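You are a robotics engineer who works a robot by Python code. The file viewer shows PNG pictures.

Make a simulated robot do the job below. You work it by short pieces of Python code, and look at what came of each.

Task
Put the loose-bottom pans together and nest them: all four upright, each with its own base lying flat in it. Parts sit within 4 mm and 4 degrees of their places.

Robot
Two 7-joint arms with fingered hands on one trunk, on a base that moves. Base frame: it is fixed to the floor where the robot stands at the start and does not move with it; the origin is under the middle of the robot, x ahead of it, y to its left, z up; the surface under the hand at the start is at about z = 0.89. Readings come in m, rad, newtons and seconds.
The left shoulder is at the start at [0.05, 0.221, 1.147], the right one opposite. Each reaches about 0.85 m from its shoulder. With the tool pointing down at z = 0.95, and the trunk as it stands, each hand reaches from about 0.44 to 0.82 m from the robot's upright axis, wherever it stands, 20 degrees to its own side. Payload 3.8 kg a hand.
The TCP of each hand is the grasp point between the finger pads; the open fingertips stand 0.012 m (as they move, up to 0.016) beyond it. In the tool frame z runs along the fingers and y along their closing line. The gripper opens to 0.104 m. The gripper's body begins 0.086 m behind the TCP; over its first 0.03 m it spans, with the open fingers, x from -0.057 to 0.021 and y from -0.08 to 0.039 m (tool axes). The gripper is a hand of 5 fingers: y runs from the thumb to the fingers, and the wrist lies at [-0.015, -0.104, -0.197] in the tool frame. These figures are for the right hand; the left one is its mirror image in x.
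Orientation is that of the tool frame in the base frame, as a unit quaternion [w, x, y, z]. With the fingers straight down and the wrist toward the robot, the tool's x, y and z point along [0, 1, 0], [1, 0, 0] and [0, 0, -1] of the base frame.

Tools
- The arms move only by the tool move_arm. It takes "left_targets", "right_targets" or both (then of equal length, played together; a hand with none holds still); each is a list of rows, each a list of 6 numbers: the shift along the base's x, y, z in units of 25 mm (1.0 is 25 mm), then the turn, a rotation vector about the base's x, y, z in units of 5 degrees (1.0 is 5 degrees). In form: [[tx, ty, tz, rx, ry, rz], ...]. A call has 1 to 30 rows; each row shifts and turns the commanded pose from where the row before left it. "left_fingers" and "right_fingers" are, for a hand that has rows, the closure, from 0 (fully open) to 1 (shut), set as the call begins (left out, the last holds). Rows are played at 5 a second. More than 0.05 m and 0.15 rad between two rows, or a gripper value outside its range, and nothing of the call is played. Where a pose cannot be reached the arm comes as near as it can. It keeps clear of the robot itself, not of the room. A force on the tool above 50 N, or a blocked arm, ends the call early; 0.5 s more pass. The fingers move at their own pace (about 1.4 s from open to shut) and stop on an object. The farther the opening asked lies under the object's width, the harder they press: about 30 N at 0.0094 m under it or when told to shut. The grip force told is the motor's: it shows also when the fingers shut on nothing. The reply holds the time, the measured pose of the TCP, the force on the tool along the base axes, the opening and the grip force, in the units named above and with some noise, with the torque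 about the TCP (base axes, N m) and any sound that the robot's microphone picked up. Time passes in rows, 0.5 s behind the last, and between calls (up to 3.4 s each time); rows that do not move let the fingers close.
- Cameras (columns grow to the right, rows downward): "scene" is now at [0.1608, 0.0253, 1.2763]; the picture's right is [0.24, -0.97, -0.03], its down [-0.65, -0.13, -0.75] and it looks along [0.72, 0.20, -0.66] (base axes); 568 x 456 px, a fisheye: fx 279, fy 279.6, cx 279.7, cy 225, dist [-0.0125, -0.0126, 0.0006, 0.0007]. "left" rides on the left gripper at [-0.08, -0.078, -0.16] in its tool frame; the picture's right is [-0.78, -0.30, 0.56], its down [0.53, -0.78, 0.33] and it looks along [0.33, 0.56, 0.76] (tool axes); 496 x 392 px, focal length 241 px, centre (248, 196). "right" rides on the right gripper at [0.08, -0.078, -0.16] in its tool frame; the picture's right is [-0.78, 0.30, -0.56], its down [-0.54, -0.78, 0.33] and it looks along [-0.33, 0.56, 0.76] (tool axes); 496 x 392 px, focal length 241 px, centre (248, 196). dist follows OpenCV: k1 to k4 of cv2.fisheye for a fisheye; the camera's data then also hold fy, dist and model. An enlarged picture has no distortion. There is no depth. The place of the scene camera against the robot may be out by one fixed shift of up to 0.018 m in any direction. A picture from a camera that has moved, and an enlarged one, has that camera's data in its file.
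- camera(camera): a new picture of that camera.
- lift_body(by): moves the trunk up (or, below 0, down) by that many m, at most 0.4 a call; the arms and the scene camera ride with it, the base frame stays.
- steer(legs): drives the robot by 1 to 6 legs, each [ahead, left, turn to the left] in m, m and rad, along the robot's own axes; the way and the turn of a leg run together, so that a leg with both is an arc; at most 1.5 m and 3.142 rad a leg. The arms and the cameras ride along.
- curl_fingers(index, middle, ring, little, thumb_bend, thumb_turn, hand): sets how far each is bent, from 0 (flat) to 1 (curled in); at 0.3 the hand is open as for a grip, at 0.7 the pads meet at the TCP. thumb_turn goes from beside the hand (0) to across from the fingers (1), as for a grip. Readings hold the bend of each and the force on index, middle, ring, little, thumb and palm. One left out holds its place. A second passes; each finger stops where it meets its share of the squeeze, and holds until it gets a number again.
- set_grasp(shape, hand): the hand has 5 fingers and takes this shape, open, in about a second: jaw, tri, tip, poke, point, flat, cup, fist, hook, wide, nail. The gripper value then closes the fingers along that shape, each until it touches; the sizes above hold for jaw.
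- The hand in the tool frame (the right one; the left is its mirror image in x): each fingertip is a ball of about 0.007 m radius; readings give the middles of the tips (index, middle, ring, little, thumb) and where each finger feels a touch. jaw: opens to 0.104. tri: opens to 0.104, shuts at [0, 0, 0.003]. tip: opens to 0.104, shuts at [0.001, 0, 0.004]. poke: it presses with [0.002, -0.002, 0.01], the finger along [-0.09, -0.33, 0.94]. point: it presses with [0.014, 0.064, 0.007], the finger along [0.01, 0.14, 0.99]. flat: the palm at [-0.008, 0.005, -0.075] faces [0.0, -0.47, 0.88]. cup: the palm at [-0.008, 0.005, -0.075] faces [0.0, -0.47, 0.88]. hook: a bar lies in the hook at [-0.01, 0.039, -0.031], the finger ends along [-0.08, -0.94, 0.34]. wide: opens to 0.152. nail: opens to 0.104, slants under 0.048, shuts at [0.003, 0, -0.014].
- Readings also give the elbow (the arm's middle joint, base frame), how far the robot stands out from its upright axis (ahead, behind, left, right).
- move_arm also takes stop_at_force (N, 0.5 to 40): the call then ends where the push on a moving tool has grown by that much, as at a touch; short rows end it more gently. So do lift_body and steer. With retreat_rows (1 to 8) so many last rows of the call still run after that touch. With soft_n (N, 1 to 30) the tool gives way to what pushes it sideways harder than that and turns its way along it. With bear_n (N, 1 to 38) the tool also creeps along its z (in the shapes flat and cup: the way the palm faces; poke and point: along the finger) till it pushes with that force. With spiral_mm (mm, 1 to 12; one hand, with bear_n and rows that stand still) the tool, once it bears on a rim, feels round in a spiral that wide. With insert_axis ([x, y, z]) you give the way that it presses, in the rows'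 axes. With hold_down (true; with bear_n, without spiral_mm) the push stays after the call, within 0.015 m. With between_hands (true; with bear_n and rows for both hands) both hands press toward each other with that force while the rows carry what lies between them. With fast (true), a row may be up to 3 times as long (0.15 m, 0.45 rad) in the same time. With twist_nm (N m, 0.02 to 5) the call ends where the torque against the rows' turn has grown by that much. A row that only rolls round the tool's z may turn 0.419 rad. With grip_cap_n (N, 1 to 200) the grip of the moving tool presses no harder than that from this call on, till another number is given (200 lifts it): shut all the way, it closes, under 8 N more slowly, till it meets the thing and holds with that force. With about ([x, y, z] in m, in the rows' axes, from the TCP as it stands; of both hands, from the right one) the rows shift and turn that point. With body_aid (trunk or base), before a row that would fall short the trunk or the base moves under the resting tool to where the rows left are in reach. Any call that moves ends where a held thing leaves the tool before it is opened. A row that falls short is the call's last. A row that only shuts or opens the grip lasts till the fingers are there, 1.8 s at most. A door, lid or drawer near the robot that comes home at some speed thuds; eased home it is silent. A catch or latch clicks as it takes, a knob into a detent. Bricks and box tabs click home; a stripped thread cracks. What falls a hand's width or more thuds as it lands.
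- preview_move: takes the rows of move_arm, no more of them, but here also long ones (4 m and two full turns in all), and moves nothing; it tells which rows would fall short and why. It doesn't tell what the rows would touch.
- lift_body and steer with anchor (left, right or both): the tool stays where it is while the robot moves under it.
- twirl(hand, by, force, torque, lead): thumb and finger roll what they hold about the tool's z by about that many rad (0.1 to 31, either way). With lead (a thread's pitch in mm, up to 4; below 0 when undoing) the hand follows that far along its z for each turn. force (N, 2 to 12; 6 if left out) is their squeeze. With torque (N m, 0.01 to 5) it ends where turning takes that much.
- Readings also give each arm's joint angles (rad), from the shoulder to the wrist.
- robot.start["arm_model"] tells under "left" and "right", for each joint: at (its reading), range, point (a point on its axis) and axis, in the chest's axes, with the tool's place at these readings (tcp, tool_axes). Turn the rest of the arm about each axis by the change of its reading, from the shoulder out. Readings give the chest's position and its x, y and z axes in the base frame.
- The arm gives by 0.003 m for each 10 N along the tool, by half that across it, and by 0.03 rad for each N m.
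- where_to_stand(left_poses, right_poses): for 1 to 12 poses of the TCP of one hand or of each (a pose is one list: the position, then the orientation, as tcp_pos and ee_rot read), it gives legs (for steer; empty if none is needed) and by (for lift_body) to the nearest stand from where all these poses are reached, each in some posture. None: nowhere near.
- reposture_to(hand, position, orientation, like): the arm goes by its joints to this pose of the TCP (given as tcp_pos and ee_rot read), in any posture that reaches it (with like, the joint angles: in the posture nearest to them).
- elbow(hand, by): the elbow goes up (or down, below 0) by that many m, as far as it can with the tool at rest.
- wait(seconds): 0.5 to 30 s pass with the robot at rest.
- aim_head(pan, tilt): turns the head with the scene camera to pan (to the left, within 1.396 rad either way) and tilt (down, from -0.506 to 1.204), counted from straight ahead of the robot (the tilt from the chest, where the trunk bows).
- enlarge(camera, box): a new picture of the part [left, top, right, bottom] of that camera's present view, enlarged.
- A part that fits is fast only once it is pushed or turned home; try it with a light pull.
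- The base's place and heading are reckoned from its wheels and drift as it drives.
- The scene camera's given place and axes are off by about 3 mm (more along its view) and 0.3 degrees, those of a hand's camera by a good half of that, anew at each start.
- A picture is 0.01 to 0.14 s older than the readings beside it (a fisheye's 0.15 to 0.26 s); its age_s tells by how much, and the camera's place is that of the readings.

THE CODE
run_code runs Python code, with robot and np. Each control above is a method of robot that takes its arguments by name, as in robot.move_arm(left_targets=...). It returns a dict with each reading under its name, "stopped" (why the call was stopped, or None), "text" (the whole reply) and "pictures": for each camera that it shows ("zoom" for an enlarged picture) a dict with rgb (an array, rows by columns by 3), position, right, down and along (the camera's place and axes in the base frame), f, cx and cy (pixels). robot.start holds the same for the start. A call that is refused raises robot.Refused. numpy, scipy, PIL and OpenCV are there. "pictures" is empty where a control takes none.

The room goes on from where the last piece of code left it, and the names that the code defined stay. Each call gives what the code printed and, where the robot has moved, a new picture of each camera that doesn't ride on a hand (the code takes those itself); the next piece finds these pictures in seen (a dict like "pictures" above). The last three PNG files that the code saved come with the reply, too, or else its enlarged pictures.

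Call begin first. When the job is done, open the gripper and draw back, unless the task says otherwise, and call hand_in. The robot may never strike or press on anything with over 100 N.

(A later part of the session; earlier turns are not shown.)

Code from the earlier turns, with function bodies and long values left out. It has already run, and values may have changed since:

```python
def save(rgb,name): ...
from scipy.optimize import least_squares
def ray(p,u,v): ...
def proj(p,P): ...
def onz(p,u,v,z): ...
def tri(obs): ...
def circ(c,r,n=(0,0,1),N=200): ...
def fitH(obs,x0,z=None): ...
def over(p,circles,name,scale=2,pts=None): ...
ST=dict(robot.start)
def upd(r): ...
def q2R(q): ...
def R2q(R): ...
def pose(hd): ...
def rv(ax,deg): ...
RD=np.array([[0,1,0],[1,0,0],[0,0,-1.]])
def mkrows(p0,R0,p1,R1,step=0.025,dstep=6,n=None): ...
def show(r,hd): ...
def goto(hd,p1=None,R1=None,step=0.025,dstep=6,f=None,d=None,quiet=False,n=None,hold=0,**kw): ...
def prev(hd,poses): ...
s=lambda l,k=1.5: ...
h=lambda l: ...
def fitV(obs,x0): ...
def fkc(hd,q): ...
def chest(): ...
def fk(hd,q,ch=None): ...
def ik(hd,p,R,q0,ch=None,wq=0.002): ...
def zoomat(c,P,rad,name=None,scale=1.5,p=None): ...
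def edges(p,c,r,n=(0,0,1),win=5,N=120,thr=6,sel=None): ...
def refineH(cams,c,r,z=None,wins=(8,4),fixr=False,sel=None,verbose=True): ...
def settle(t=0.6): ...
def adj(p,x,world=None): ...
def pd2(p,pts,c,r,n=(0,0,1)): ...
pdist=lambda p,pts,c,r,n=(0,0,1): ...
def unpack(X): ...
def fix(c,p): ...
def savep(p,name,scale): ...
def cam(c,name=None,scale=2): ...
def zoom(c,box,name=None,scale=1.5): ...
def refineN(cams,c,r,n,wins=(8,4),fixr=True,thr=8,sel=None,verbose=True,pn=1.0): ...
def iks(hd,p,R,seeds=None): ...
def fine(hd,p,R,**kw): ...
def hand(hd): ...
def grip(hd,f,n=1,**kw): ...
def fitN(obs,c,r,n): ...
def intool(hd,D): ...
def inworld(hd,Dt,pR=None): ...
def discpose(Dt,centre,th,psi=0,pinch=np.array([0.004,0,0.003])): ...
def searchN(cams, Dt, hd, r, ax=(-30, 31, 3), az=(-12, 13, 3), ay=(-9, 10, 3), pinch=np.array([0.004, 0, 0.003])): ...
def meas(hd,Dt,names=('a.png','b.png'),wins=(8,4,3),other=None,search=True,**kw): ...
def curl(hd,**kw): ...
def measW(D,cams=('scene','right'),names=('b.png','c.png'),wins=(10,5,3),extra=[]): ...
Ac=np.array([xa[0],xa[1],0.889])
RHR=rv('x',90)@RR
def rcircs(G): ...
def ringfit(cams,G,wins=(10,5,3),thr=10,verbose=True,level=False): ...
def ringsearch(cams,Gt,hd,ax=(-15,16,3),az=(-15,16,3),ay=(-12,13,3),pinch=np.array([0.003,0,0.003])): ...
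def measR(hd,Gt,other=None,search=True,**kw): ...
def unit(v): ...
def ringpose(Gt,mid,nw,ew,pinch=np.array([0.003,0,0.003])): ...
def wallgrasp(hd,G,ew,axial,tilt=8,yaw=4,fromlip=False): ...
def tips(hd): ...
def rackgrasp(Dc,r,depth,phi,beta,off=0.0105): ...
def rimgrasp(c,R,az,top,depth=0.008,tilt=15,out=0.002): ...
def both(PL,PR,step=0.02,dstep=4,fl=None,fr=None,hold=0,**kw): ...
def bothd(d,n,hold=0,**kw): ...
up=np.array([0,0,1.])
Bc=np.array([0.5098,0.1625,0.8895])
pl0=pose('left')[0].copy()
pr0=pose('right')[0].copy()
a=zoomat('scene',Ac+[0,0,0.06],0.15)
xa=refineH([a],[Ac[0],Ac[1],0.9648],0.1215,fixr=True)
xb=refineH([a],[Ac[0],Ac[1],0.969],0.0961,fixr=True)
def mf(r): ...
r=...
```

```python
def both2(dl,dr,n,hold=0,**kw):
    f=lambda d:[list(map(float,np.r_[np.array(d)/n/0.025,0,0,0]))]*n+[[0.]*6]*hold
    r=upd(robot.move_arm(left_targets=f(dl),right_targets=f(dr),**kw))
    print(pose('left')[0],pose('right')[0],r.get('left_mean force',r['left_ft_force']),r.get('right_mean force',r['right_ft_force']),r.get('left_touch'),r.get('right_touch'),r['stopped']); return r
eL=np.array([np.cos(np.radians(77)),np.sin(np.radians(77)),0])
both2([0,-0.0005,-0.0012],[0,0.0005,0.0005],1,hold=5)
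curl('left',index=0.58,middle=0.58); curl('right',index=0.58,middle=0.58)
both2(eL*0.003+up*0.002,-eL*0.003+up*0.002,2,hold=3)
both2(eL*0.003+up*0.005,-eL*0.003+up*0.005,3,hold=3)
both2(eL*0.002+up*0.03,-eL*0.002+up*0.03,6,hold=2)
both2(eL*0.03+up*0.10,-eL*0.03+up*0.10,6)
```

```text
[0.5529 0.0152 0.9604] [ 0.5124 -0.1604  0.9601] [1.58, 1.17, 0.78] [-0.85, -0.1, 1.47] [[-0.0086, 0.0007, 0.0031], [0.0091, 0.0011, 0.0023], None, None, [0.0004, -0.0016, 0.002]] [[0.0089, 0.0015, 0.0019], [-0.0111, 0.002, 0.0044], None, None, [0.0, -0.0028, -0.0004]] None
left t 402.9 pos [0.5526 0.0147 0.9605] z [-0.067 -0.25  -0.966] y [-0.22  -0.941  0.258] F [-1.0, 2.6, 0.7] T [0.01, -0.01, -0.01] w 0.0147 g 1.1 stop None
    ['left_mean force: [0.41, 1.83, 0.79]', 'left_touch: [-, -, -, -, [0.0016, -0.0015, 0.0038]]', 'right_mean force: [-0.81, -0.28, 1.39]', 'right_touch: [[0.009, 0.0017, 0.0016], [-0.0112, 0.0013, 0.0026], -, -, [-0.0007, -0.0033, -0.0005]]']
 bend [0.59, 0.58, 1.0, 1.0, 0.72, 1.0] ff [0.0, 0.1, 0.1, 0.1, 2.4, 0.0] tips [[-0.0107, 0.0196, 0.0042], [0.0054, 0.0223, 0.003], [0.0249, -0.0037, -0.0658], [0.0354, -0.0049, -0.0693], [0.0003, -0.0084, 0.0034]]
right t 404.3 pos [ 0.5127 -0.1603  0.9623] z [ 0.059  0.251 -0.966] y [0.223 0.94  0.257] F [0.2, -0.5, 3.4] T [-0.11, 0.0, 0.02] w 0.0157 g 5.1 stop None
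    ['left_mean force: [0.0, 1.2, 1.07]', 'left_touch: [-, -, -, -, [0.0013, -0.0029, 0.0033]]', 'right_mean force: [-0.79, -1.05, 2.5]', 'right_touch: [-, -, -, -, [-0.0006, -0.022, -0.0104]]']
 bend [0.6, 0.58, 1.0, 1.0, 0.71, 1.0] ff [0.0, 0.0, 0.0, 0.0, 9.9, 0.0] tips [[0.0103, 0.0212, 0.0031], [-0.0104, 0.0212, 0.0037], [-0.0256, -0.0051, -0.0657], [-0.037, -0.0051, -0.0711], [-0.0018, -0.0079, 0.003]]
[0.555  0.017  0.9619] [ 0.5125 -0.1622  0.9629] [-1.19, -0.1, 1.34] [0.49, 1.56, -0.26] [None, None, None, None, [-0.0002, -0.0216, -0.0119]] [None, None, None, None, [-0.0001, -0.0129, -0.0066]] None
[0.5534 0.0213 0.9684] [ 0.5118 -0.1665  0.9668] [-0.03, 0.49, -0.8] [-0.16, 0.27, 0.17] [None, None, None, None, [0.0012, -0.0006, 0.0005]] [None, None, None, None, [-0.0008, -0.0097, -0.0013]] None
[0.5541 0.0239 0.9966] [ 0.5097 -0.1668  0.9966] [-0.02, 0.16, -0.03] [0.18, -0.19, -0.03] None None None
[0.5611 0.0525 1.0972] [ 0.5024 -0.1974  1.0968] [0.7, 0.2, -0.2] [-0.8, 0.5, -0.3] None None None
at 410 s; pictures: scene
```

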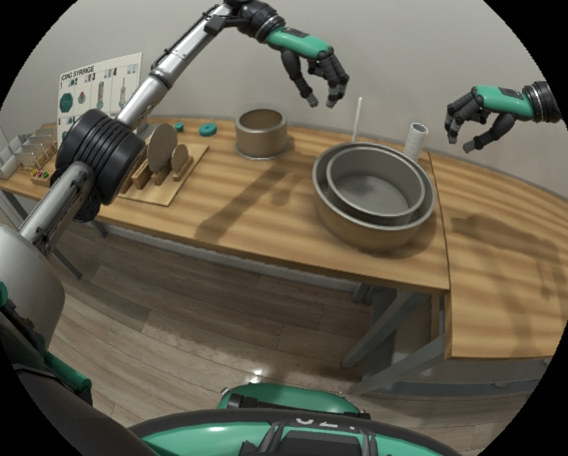

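```python
goto('left',[0.50,0.25,1.17],rv('z',-45)@RD)
def topview(c,h=1.12,name=None,rad=0.135):
    R=rv('z',-30)@rv('x',0)@RD
    p=np.array([c[0],c[1],0])-R@np.array([0.08,-0.078,0])+np.array([-0.035,0.0,h])
    goto('right',p,R,quiet=True); settle(1.2)
    return zoomat('right',[c[0],c[1],0.95],rad,name,2)
T=topview(Ac,1.14); print(T['position'])
a=zoomat('scene',Ac+[0,0,0.06],0.15)
xa=refineH([T],[Ac[0],Ac[1],0.9648],0.1215,fixr=True); xb=refineH([T],[Ac[0],Ac[1],0.969],0.0961,fixr=True); xd=refineH([T],[xb[0],xb[1],0.897],0.0862,fixr=True,wins=(5,3))
over(T,[(xa[:3],xa[3]),(xb[:3],xb[3]),(xd[:3],xd[3])],'a.png');over(a,[(xa[:3],xa[3]),(xb[:3],xb[3]),(xd[:3],xd[3])],'b.png',1.5)
```

```text
left t 412.4 pos [0.5026 0.2501 1.1704] z [-0.002  0.004 -1.   ] y [ 0.711 -0.704 -0.004] F [-0.8, 0.2, 0.4] T [-0.04, -0.02, -0.04] w 0.0159 g 0.0 stop None
    ["left joints allow a turn about the tool's z of: [1.396, -2.967]"]
[ 0.4979 -0.0723  1.2997]
[ 0.5317 -0.0726  0.964   0.1215] n [64] inl 0.98
[ 0.5311 -0.0729  0.9686  0.0961] n [82] inl 0.83
[ 0.5311 -0.0735  0.8988  0.0862] n [86] inl 0.9
at 418 s; pictures: scene, a.png, b.png
```

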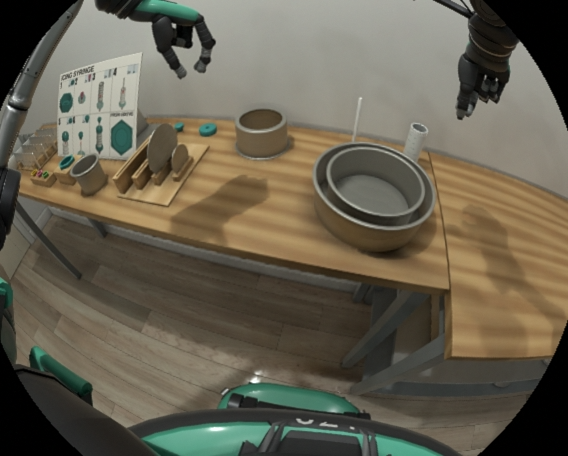

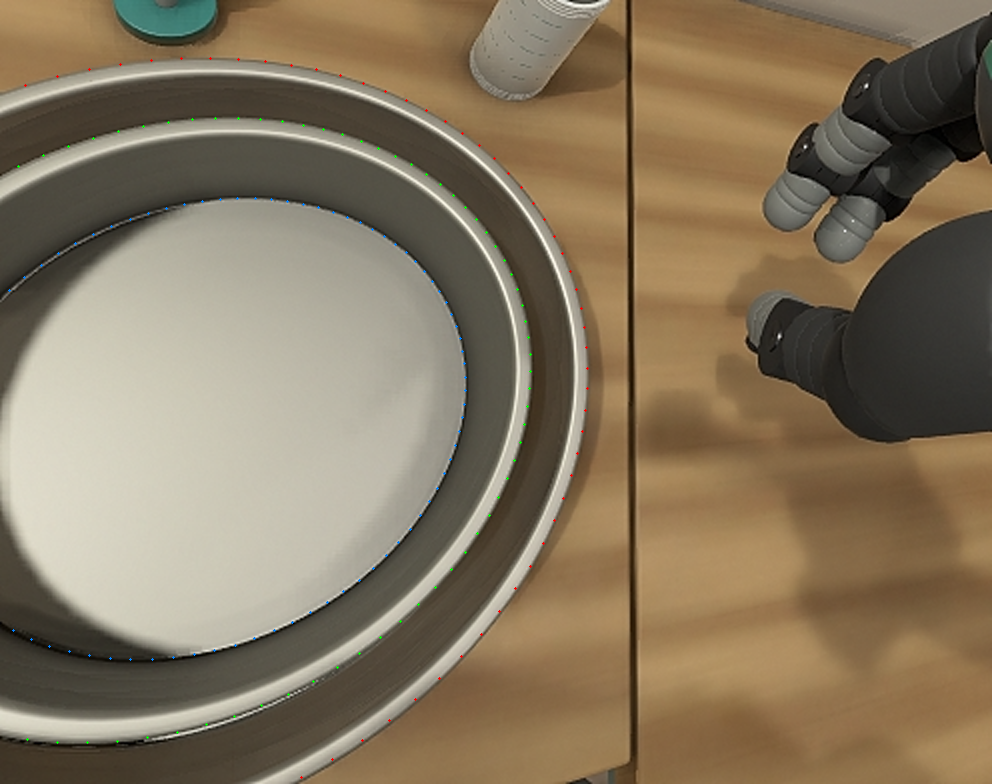

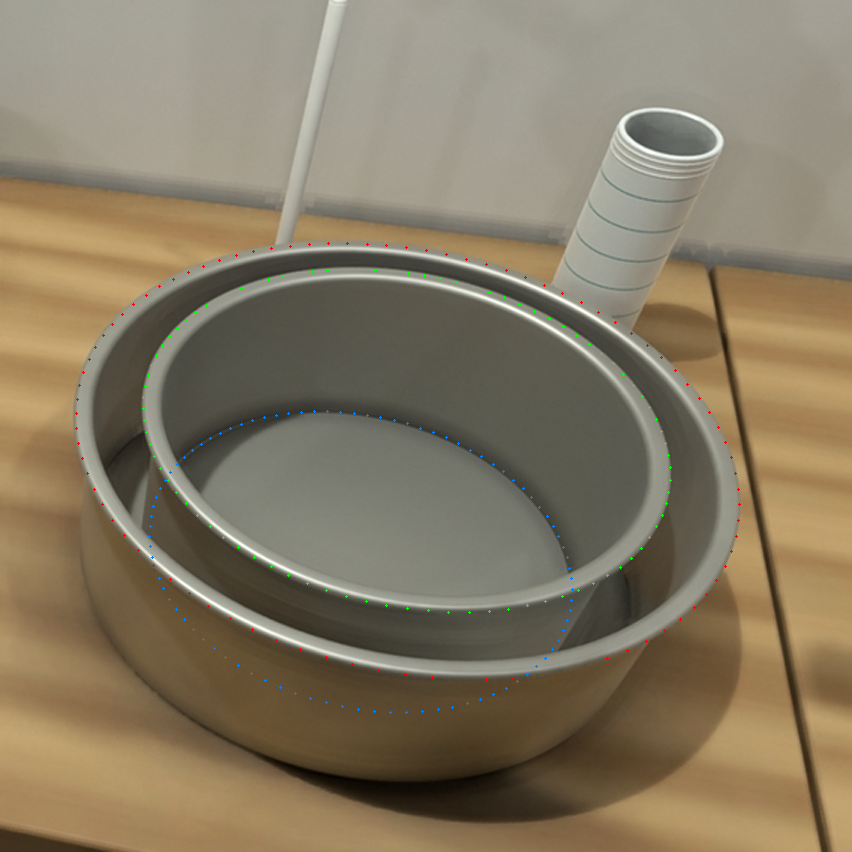

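```python
Ac=np.array([0.5322,-0.0726,0.8895])
goto('right',[0.46,-0.25,1.17],RD,quiet=True)
Cc=np.array([0.7029,0.1939,0.9656])
Rh=rv('y',-8)@RD
ph=np.array([Cc[0]-0.060,Cc[1],0.9656-0.006])
pr_=prev('left',[(ph+up*0.06,Rh),(ph,Rh),(ph-[0.19,0,0],Rh)])
if 'every row' in pr_['text']:
    goto('left',ph+up*0.08,Rh,f=0.55); fine('left',ph+up*0.035,Rh); hand('left')
    a=cam('left'); xc=refineH([a,zoomat('scene',Cc,0.09)],Cc,0.0522,fixr=True)
    over(a,[(xc[:3],xc[3])],'a.png')
```

```text
6 every row is in reach
left fingertips at the last pose, as now bent (base frame): [[0.475, 0.188, 0.958], [0.475, 0.205, 0.958], [0.437, 0.218, 1.024], [0.436, 0.229, 1.028], [0.444, 0.194, 0.955]]
left t 421.2 pos [0.641  0.1949 1.0392] z [ 0.143  0.001 -0.99 ] y [ 0.99  -0.003  0.143] F [0.0, 0.3, -0.3] T [0.0, 0.0, 0.0] w 0.0454 g 0.0 stop None
    ["left joints allow a turn about the tool's z of: [1.745, -1.92]"]
left t 423.1 pos [0.6439 0.1938 0.9929] z [ 0.138  0.003 -0.99 ] y [0.99  0.004 0.138] F [0.1, -0.5, -0.3] T [0.01, 0.03, -0.02] w 0.0454 g 0.0 stop None
    ["left joints allow a turn about the tool's z of: [1.745, -1.92]"]
 bend [0.52, 0.52, 0.95, 0.97, 0.53, 1.0] ff [0.1, 0.1, 0.1, 0.0, 0.1, 0.0] tips [[-0.0093, 0.0316, 0.0037], [0.0082, 0.0313, 0.0035], [0.0248, -0.0079, -0.0551], [0.0351, -0.0065, -0.0618], [-0.0004, -0.0322, 0.0024]]
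[0.704  0.1944 0.9653 0.0522] n [107, 106] inl 0.8
at 424 s; pictures: scene, a.png
```

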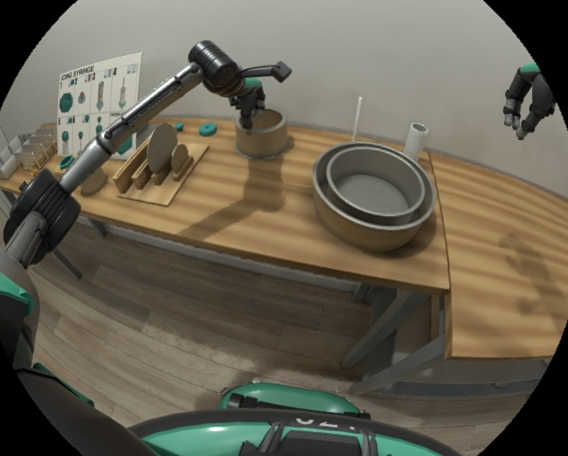

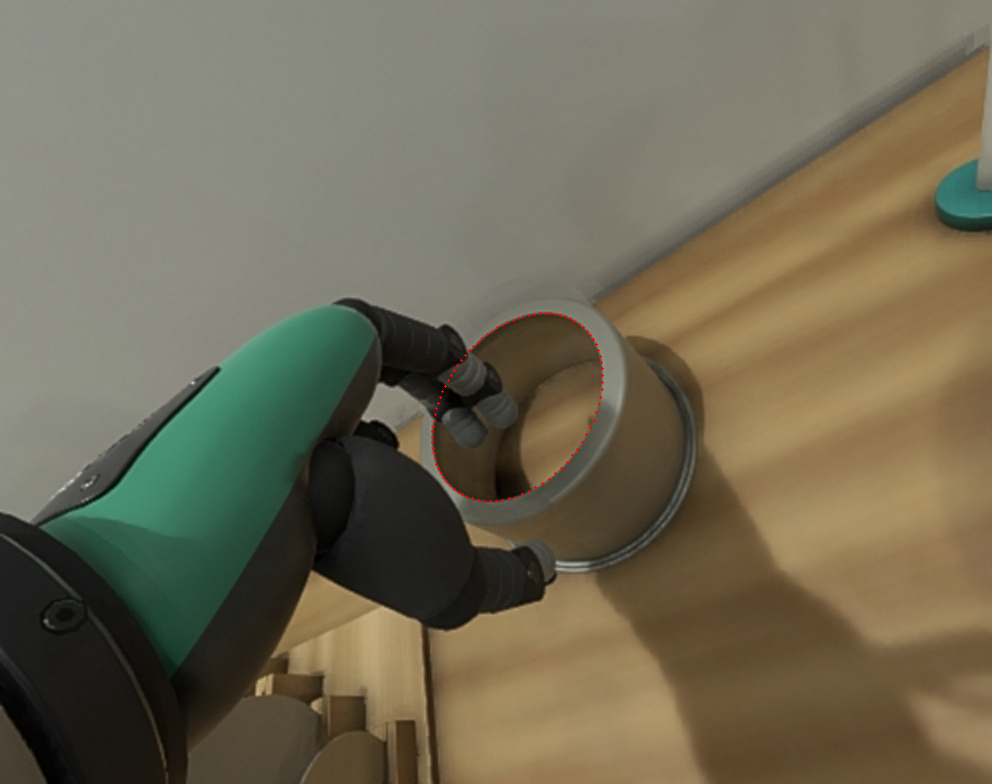

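```python
r=goto('left',[ph[0],ph[1],0.955],Rh,step=0.005,stop_at_force=4)
if not r['stopped']:
    r=goto('left',[ph[0]-0.05,ph[1],0.955],Rh,step=0.005,stop_at_force=6)
    zoomat('scene',[0.66,0.19,0.94],0.12,'b.png')
    r=goto('left',[ph[0]-0.205,ph[1]-0.003,0.955],Rh,step=0.007,hold=1)
    goto('left',d=[0.012,0,0],step=0.006); goto('left',d=[0,0,0.08],step=0.015)
goto('left',[0.47,0.30,1.15],rv('z',-45)@RD); settle(1.0)
a=zoomat('scene',[0.515,0.19,0.93],0.11); b=zoomat('left',[0.515,0.19,0.93],0.11)
GC=ringfit([a,b],(np.array([0.516,0.191,0.9662]),0.0635,-up),wins=(25,12,6,3),level=True)
over(a,rcircs(GC),'a.png',1.5); over(b,rcircs(GC),'c.png',1.5)
```

```text
left t 425.8 pos [0.6407 0.1939 0.9574] z [ 0.141 -0.006 -0.99 ] y [ 0.99  -0.004  0.141] F [0.2, 0.3, 0.6] T [0.0, 0.01, 0.01] w 0.0454 g 0.0 stop None
    ["left joints allow a turn about the tool's z of: [1.745, -1.92]"]
left t 428.2 pos [0.593  0.1911 0.9554] z [ 0.142  0.005 -0.99 ] y [0.99  0.004 0.142] F [0.4, 0.0, 0.0] T [-0.02, 0.03, -0.02] w 0.0461 g 0.1 stop None
    ['left_touch: [[-0.0092, 0.0279, -0.0058], -, -, -, -]', "left joints allow a turn about the tool's z of: [2.618, -2.618]"]
left t 433.3 pos [0.4369 0.1928 0.9564] z [ 0.134  0.001 -0.991] y [ 0.991 -0.004  0.134] F [0.1, 0.8, 0.4] T [-0.01, -0.03, -0.01] w 0.0465 g 0.1 stop None
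    ["left joints allow a turn about the tool's z of: [4.014, -1.745]"]
left t 434.3 pos [0.4501 0.1918 0.9569] z [ 0.134  0.001 -0.991] y [ 0.991 -0.004  0.134] F [0.5, -0.1, -0.6] T [-0.03, -0.01, 0.03] w 0.0466 g 0.0 stop None
    ["left joints allow a turn about the tool's z of: [4.014, -1.745]"]
left t 436.0 pos [0.4508 0.1927 1.0357] z [ 0.134  0.001 -0.991] y [ 0.991 -0.002  0.134] F [0.1, -0.2, 0.1] T [0.0, 0.0, 0.01] w 0.0466 g 0.1 stop None
    ["left joints allow a turn about the tool's z of: [4.014, -1.745]"]
left t 438.1 pos [0.4688 0.2994 1.1485] z [-0.004 -0.006 -1.   ] y [ 0.706 -0.708  0.001] F [0.9, -0.5, -0.6] T [0.0, -0.01, 0.03] w 0.0466 g 0.1 stop None
    ["left joints allow a turn about the tool's z of: [1.396, -3.142]"]
ring [0.5167 0.1868 0.9653] [ 0.0002 -0.     -1.    ] n [90, 51, 90, 41] inl 0.79
at 439 s; pictures: scene, b.png, a.png, c.png
```

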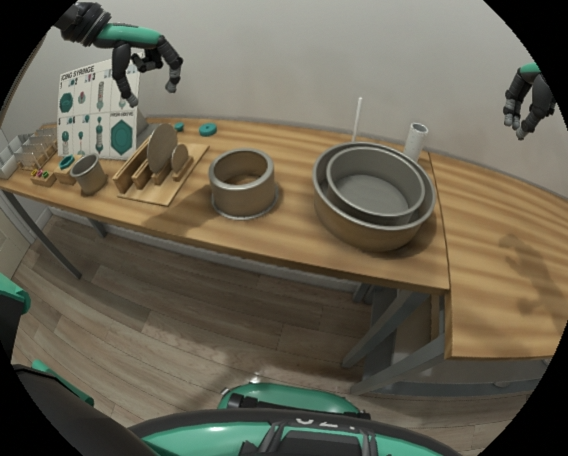

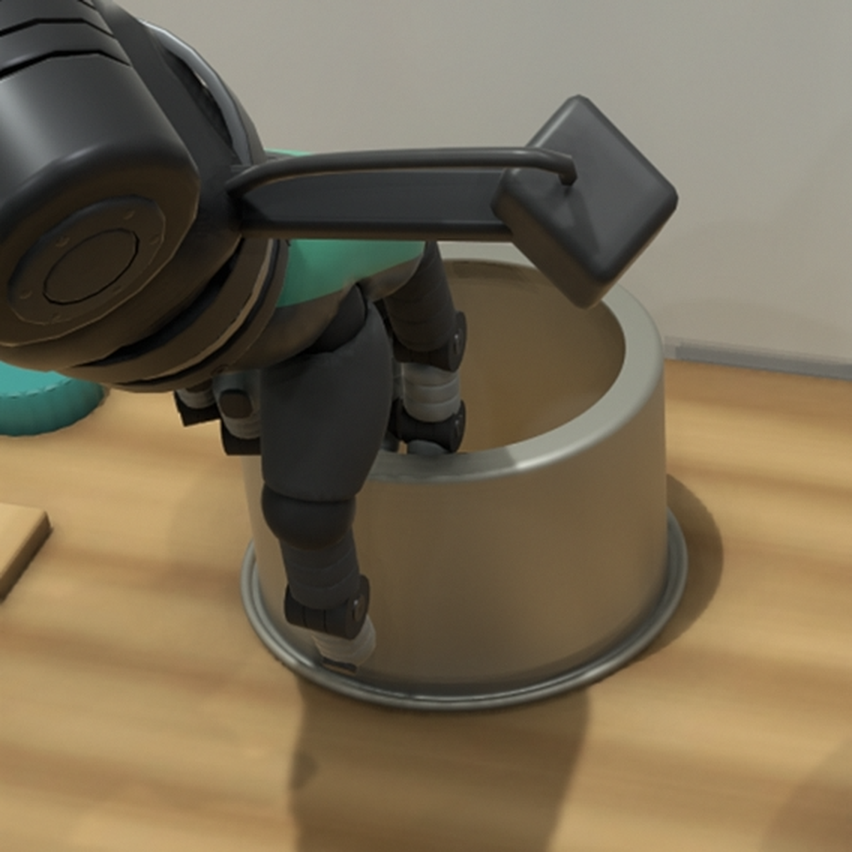

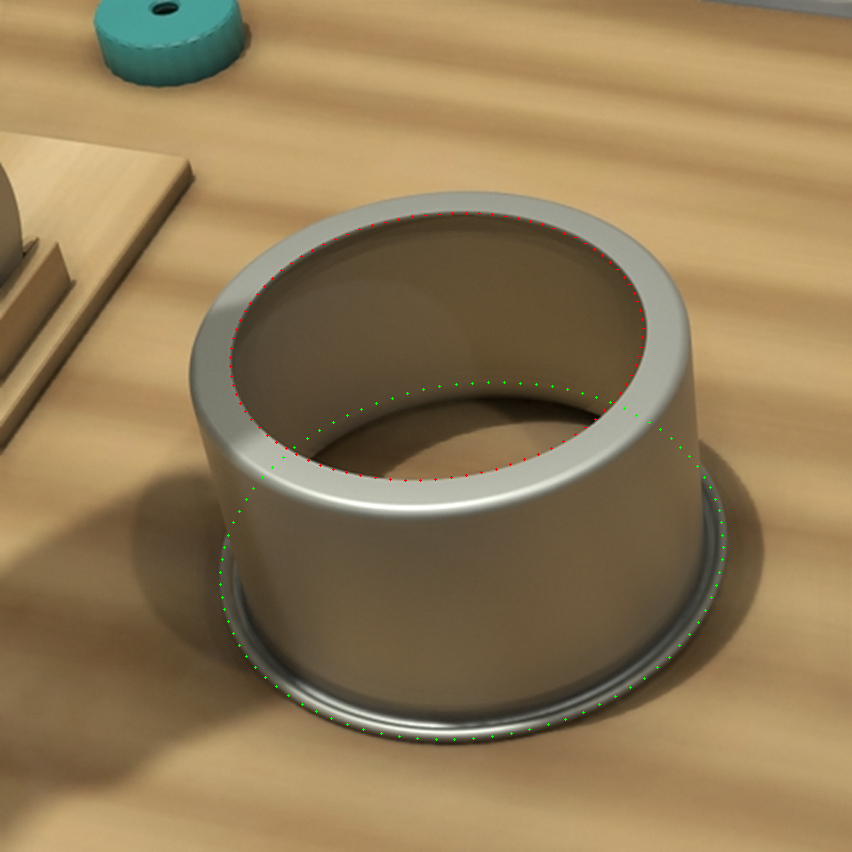

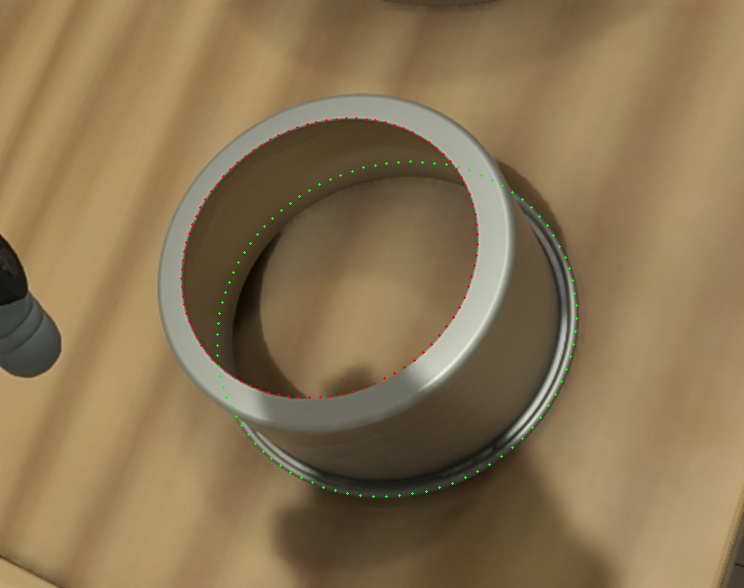

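```python
upd(robot.set_grasp(shape='jaw',hand='left')); upd(robot.set_grasp(shape='jaw',hand='right'))
upd(robot.lift_body(by=0.08))
bothd([0,0,0],1,left_fingers=0.66,right_fingers=0.6,grip_cap_n=200)
Cc=np.array([GC[0][0],GC[0][1],0.9656])
RgC=rv('z',-45)@rv('y',-2)@RD; ur=rv('z',-45)@np.array([1,0,0.])
pgC=Cc+ur*0.0641+[0,0,-0.030]
goto('left',pgC-ur*0.005+up*0.08,RgC); fine('left',pgC-ur*0.005+up*0.05,RgC)
r=goto('left',pgC-ur*0.005,RgC,step=0.008,stop_at_force=4)
if not r['stopped']:
    fine('left',pgC,RgC); grip('left',0.85); grip('left',1.0,4)
    Gt=intool('left',GC)
    r=goto('left',pgC+[0,0,0.03],RgC,step=0.006,hold=2); hand('left')
    goto('left',pgC+[-0.01,-0.01,0.12],RgC,step=0.012)
    Gt,G,cs=measR('left',Gt,ax=(-9,10,3),az=(-18,7,3),ay=(-9,10,3))
```

```text
left t 444.8 pos [0.468  0.299  1.2314] z [-0.007 -0.005 -1.   ] y [ 0.707 -0.707 -0.001] F [-0.6, 0.9, -0.2] T [-0.03, 0.0, 0.02] w 0.0363 g 0.0 stop None
    ['left_mean force: [0.11, -0.03, -0.03]', 'right_mean force: [0.03, -0.22, 0.01]', "left joints allow a turn about the tool's z of: [1.222, -3.142]", "right joints allow a turn about the tool's z of: [2.269, -2.269]"]
right [ 0.46   -0.2512  1.2494] [-0.8, 0.1, 0.4] [-0.03, -0.01, -0.05] 0.0416 0.0
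left t 447.7 pos [0.5585 0.1476 1.0147] z [ 0.022 -0.021 -1.   ] y [ 0.707 -0.706  0.03 ] F [-0.5, -0.1, -0.4] T [0.03, -0.02, -0.01] w 0.0363 g 0.1 stop None
    ["left joints allow a turn about the tool's z of: [1.571, -1.745]"]
left t 449.8 pos [0.5595 0.145  0.9858] z [ 0.029 -0.023 -0.999] y [ 0.707 -0.706  0.036] F [0.2, 0.5, -0.3] T [-0.04, 0.02, -0.01] w 0.0363 g 0.1 stop None
    ["left joints allow a turn about the tool's z of: [1.571, -1.92]"]
left t 452.8 pos [0.5568 0.1463 0.9366] z [ 0.029 -0.023 -0.999] y [ 0.707 -0.706  0.036] F [0.1, 0.0, -0.2] T [0.02, -0.04, 0.01] w 0.0363 g 0.1 stop None
    ["left joints allow a turn about the tool's z of: [1.396, -2.967]"]
left t 454.4 pos [0.5613 0.143  0.9338] z [ 0.027 -0.017 -0.999] y [ 0.706 -0.708  0.031] F [-0.7, 0.0, 0.2] T [-0.04, 0.02, 0.0] w 0.0363 g 0.1 stop None
    ["left joints allow a turn about the tool's z of: [1.222, -2.967]"]
left t 456.7 pos [0.5613 0.143  0.9338] z [ 0.027 -0.017 -0.999] y [ 0.706 -0.708  0.031] F [0.4, 0.1, -0.3] T [0.01, -0.01, 0.0] w 0.0148 g 0.1 stop None
    ['left_mean force: [0.01, -0.06, 0.21]', 'right_mean force: [0.08, 0.01, -0.13]', "left joints allow a turn about the tool's z of: [1.222, -2.967]"]
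 bend [0.64, 0.64, 0.64, 0.64, 0.64, 1.0] ff [0.1, 0.0, 0.1, 0.1, 0.1, 0.0] tips [[-0.0057, 0.0155, 0.0032], [0.0108, 0.0131, 0.0037], [0.0268, 0.0148, 0.0005], [0.0413, 0.0188, -0.0118], [-0.0001, -0.0163, 0.0035]]
left t 458.3 pos [0.5611 0.1429 0.934 ] z [ 0.027 -0.019 -0.999] y [ 0.706 -0.708  0.033] F [-0.9, 0.0, 0.0] T [-0.08, 0.02, 0.02] w 0.0 g 29.3 stop None
    ['left_mean force: [0.0, -0.12, 0.12]', 'left_touch: [[-0.0065, 0.0015, 0.004], [0.0121, -0.0012, 0.0034], [0.0249, -0.0052, 0.0011], -, [0.0018, 0.0003, 0.0017]]', 'right_mean force: [0.15, 0.15, 0.08]', "left joints allow a turn about the tool's z of: [1.222, -2.967]"]
 bend [0.7, 0.71, 0.72, 0.72, 0.72, 1.0] ff [18.3, 7.0, 2.4, 0.1, 26.7, 0.1] tips [[-0.0061, 0.005, 0.0048], [0.0131, 0.0037, 0.0034], [0.0275, -0.0015, 0.0003], [0.0431, 0.0011, -0.0116], [0.0001, -0.0055, 0.002]]
left t 460.0 pos [0.5624 0.1419 0.9647] z [ 0.023 -0.023 -0.999] y [ 0.707 -0.706  0.032] F [-0.7, 0.6, -1.1] T [-0.04, -0.05, 0.01] w 0.0 g 30.0 stop None
    ['left_mean force: [-0.06, 0.31, -1.61]', 'left_touch: [[-0.0061, 0.0007, 0.0041], [0.0118, -0.0009, 0.0036], [0.025, -0.006, 0.0004], -, [0.0, 0.0, 0.0025]]', 'right_mean force: [0.62, -0.29, -0.47]', "left joints allow a turn about the tool's z of: [1.396, -2.094]"]
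 bend [0.7, 0.71, 0.72, 0.72, 0.71, 1.0] ff [18.4, 7.3, 2.4, 0.0, 27.1, 0.0] tips [[-0.0061, 0.005, 0.0048], [0.013, 0.0021, 0.0033], [0.0276, -0.0027, -0.0002], [0.0431, 0.0011, -0.0116], [0.0001, -0.0055, 0.002]]
left t 462.0 pos [0.5536 0.1333 1.0567] z [ 0.023 -0.025 -0.999] y [ 0.709 -0.704  0.034] F [-0.7, -1.5, -1.5] T [-0.06, -0.08, 0.01] w 0.0 g 29.5 stop None
    ['left_touch: [[-0.0064, 0.0007, 0.0045], [0.0124, -0.0008, 0.0031], [0.0254, -0.0063, -0.0004], -, [0.0002, -0.0008, 0.0013]]', "left joints allow a turn about the tool's z of: [1.745, -3.142]"]
[(1021, 0, -3, 3), (998, 0, -6, 0), (989, 3, -6, 0)]
ring [0.5074 0.1725 1.089 ] [ 0.0135  0.0317 -0.9994] n [47, 21, 80, 57] inl 0.56
tool [-0.005  -0.0595 -0.0346] [ 0.0332 -0.047   0.9983]
at 463 s; pictures: scene, a.png, b.png
```

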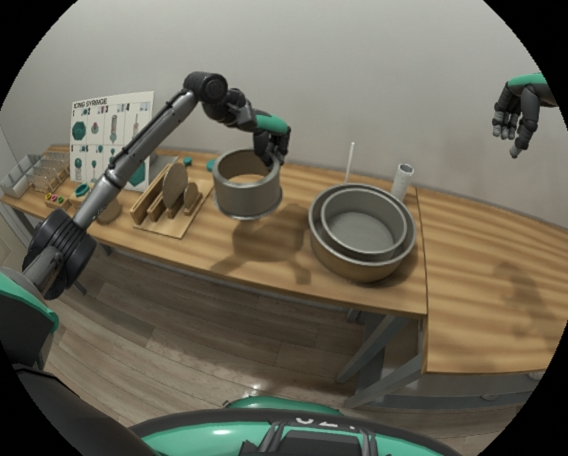

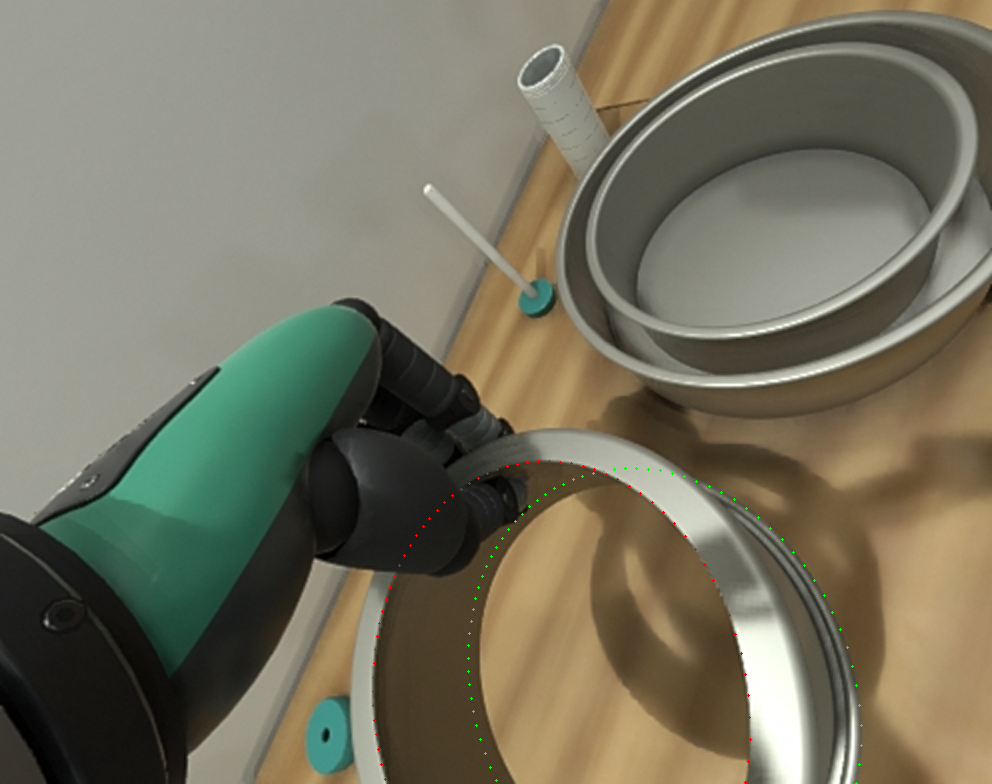

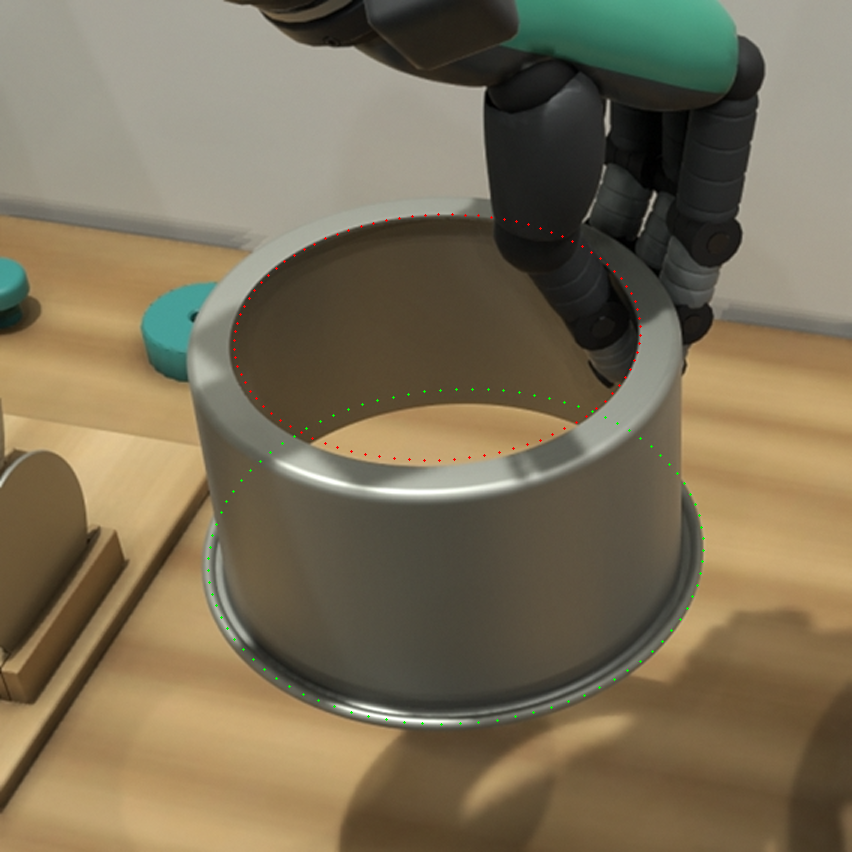

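```python
Hc=np.array([0.50,0.09,1.15])
P1=ringpose(Gt,[0.50,0.14,1.12],[0,-1,-1],[0.35,-1,1]); P2=ringpose(Gt,Hc,[0,-1,-0.08],[0.53,0,1])
pr_=prev('left',[P1,P2])
if 'every row' in pr_['text']:
    goto('left',*P1,step=0.015,dstep=3); goto('left',*P2,step=0.015,dstep=3); hand('left'); print(ST['left_joint angles'])
    PR=(np.array([0.47,-0.08,1.21]),rv('y',-25)@RHR)
    pr_=prev('right',[([0.47,-0.17,1.22],rv('z',70)@RD),PR])
    goto('right',[0.47,-0.17,1.22],rv('z',70)@RD,f=0.62)
    fine('right',*PR,dstep=5); print(ST['right_joint angles'])
    Gt,G,cs=measR('left',Gt,other='right',ax=(-9,10,3),az=(-9,10,3),ay=(-6,7,3))
```

```text
5 every row is in reach
left fingertips at the last pose, as now bent (base frame): [[0.522, 0.086, 1.213], [0.539, 0.087, 1.204], [0.551, 0.09, 1.195], [0.567, 0.102, 1.192], [0.524, 0.088, 1.201]]
left t 467.1 pos [0.51   0.1004 1.1671] z [-0.025 -0.744 -0.667] y [ 0.129 -0.664  0.736] F [-0.1, -0.4, -1.9] T [-0.08, -0.01, 0.01] w 0.0 g 29.9 stop None
    ['left_touch: [[-0.0063, 0.0, 0.0032], [0.0121, -0.0016, 0.0034], [0.0254, -0.0072, -0.0011], -, [0.0009, -0.0021, 0.0032]]', "left joints allow a turn about the tool's z of: [1.745, -4.014]"]
left t 470.6 pos [0.5279 0.0897 1.2062] z [-0.015 -1.    -0.027] y [ 0.368 -0.031  0.929] F [-0.4, 0.4, -1.2] T [-0.02, -0.05, 0.0] w 0.0 g 29.3 stop None
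    ['left_touch: [[-0.0055, -0.0007, 0.0042], [0.0122, -0.0023, 0.0036], [0.0258, -0.0064, -0.0006], -, [0.0006, -0.0021, 0.0027]]', "left joints allow a turn about the tool's z of: [1.047, -3.84]"]
 bend [0.7, 0.71, 0.72, 0.72, 0.71, 1.0] ff [18.1, 9.0, 1.4, 0.0, 29.4, 0.0] tips [[-0.0063, 0.0033, 0.0034], [0.0133, 0.0018, 0.004], [0.0282, -0.0014, -0.0003], [0.0431, 0.0011, -0.0116], [0.0016, -0.0056, 0.002]]
[0.543, 0.215, -0.038, 1.365, 2.293, -1.21, -0.984]
7 every row is in reach
right fingertips at the last pose, as now bent (base frame): [[0.452, -0.076, 1.232], [0.467, -0.076, 1.241], [0.481, -0.08, 1.248], [0.494, -0.092, 1.257], [0.482, -0.077, 1.184]]
right t 473.6 pos [ 0.4698 -0.1699  1.222 ] z [-0.003 -0.004 -1.   ] y [ 0.337  0.941 -0.004] F [0.0, -1.0, -0.1] T [-0.03, -0.02, 0.0] w 0.0417 g 0.0 stop None
    ['left_touch: [[-0.0061, -0.0005, 0.0043], [0.0129, -0.0019, 0.0031], [0.0247, -0.006, -0.0002], -, [0.0006, -0.0024, 0.0027]]', "right joints allow a turn about the tool's z of: [3.665, -1.745]"]
right t 479.2 pos [ 0.4714 -0.0806  1.2106] z [-0.002  1.     0.001] y [-0.421 -0.002  0.907] F [0.3, -0.2, 0.8] T [0.01, -0.03, 0.02] w 0.0417 g 0.0 stop None
    ['left_touch: [[-0.0057, -0.0015, 0.0031], [0.0105, -0.0009, 0.004], [0.0263, -0.0042, -0.0005], -, [0.0006, -0.0025, 0.003]]', "right joints allow a turn about the tool's z of: [4.887, -1.396]"]
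[0.632, 0.176, -0.051, 1.274, 2.398, -1.658, -1.677]
[(1092, 6, 3, 3), (1081, 9, 6, 3), (1077, 6, 3, 0)]
ring [0.5025 0.1315 1.1549] [ 0.0399 -0.9819 -0.185 ] n [18, 20, 5, 60, 20, 28] inl 0.54
tool [-0.005  -0.0586 -0.0398] [ 0.1079 -0.1254  0.9862]
at 480 s; pictures: scene, a.png, b.png, c.png
```

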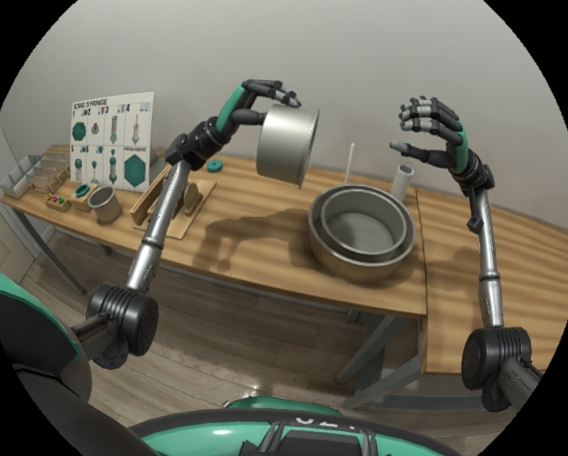

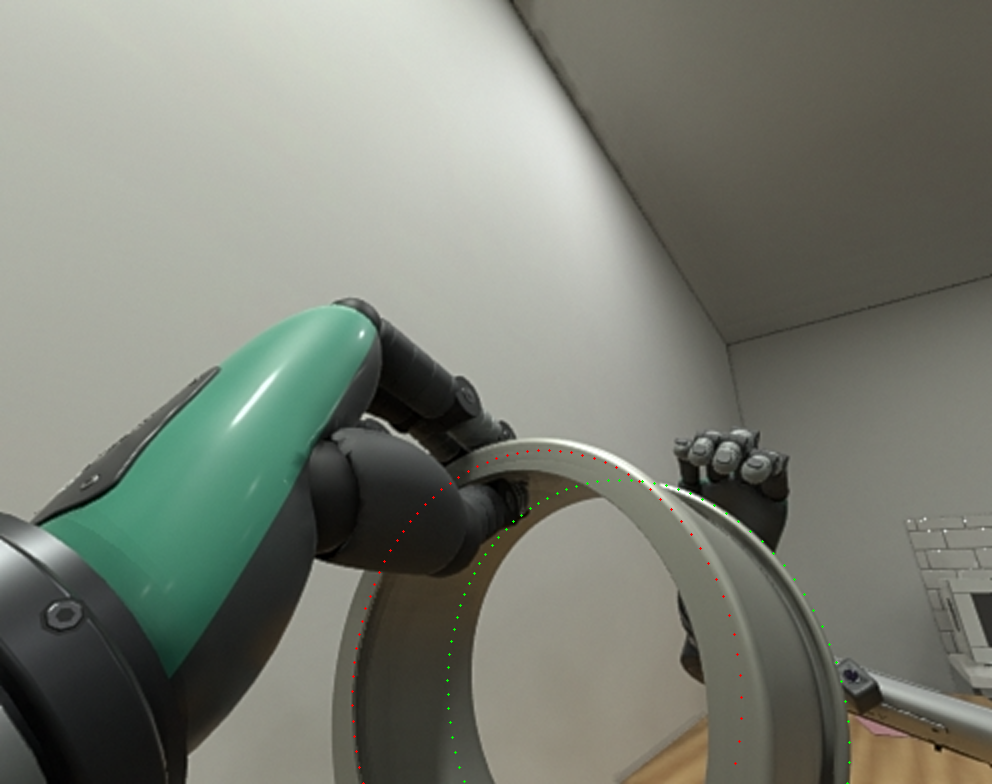

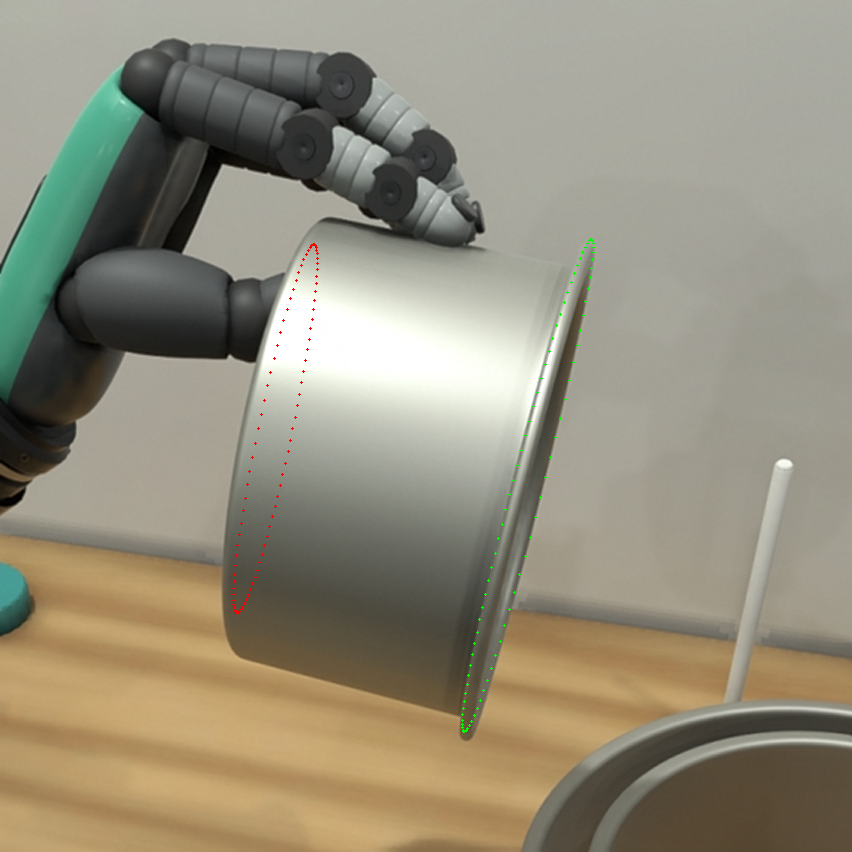

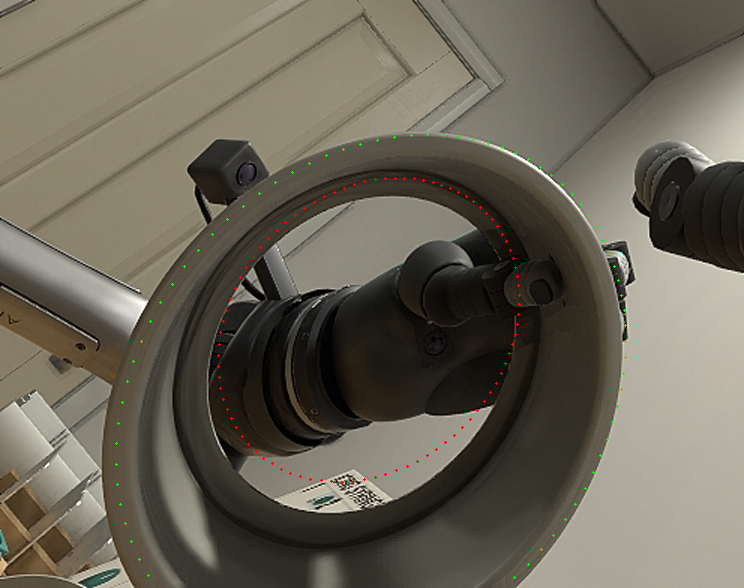

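```python
def ringclick(obs,G):
    c,R,n0=G; a=np.cross(n0,[0.3,0.5,0.8]);a/=np.linalg.norm(a);b=np.cross(n0,a)
    GG=lambda x:(x[:3],R,unit(n0+a*x[3]*10+b*x[4]*10))
    f=lambda x:np.concatenate([pdist(p,e,*rcircs(GG(x))[j])/p['f']*300 for p,j,e in obs])
    s_=least_squares(f,np.r_[c,0,0],x_scale=0.001,loss='soft_l1'); print(s_.fun.round(1)); return GG(s_.x)
G=ringclick([(cs[0],0,h([(470,485),(530,470),(600,492),(670,560),(705,660),(708,760),(358,700),(375,590)])),(cs[0],1,h([(700,494),(790,572),(835,660),(848,740)])),
 (cs[2],0,s([(370,196),(470,218),(519,300),(495,410),(410,490),(310,513),(235,470),(208,390),(240,290),(300,220)])),(cs[2],1,s([(410,132),(540,165),(610,250),(620,390),(575,520),(103,470),(140,340),(230,220)])),(cs[1],1,s([(592,240),(466,740)]))],G)
print(G); G=ringfit(cs,G,wins=(4,3)); Gt=intool('left',G); print(Gt)
for c,nm,sc in zip(cs,('a.png','b.png','c.png'),(2,1.5,1.5)): over(c,rcircs(G),nm,sc)
pr,Rr=wallgrasp('right',G,[-0.50,0,1],0.049,tilt=0); print(pr,Rr,pose('left')[0])
prev('right',[(pr+G[2]*0.06,Rr),(pr,Rr)])
p,R=pose('left'); print(p+np.array(ST['left_fingertips'])@R.T); print(pr+np.array([[0.006,0.005,0.004],[-0.011,0.004,0.004],[-0.028,-0.001,0],[-0.042,0.002,-0.012],[0,-0.006,0.002]])@Rr.T)
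```

```text
[-1.9 -0.8 -0.7  1.5 -0.7 -2.5 -1.4  1.2  1.  -0.2 -0.4 -1.3 -1.7 -1.2 -1.1  0.3  2.   0.4 -0.6 -1.3 -0.6 -3.  -1.  -1.  -0.9  1.6  0.6 -3.4 -0.   1.2 -0.1
 -1.9]
(array([0.5082, 0.1292, 1.149 ]), 0.0635, array([-0.0394, -0.9928, -0.1129]))
ring [0.5068 0.1309 1.1486] [-0.0316 -0.9926 -0.1169] n [26, 17, 17, 76, 82, 42] inl 0.57
(array([ 0.0014, -0.0629, -0.0391]), 0.0635, array([ 0.0164, -0.0883,  0.996 ]))
[0.4763 0.0765 1.1998] [[-0.8578 -0.513   0.0316]
 [ 0.0869 -0.0843  0.9926]
 [-0.5066  0.8542  0.1169]] [0.5282 0.0898 1.2064]
2 every row is in reach
right fingertips at the last pose, as now bent (base frame): [[0.457, 0.078, 1.219], [0.471, 0.076, 1.228], [0.485, 0.072, 1.236], [0.496, 0.058, 1.245], [0.49, 0.082, 1.176]]
[[0.5235 0.0863 1.2117]
 [0.5393 0.0854 1.2042]
 [0.5544 0.09   1.1964]
 [0.5688 0.1013 1.1918]
 [0.5263 0.0882 1.2009]]
[[0.4687 0.0805 1.2015]
 [0.4838 0.0791 1.2092]
 [0.5008 0.0741 1.2131]
 [0.5109 0.0607 1.2213]
 [0.4795 0.0789 1.1949]]
at 480 s; pictures: scene, a.png, b.png, c.png
```

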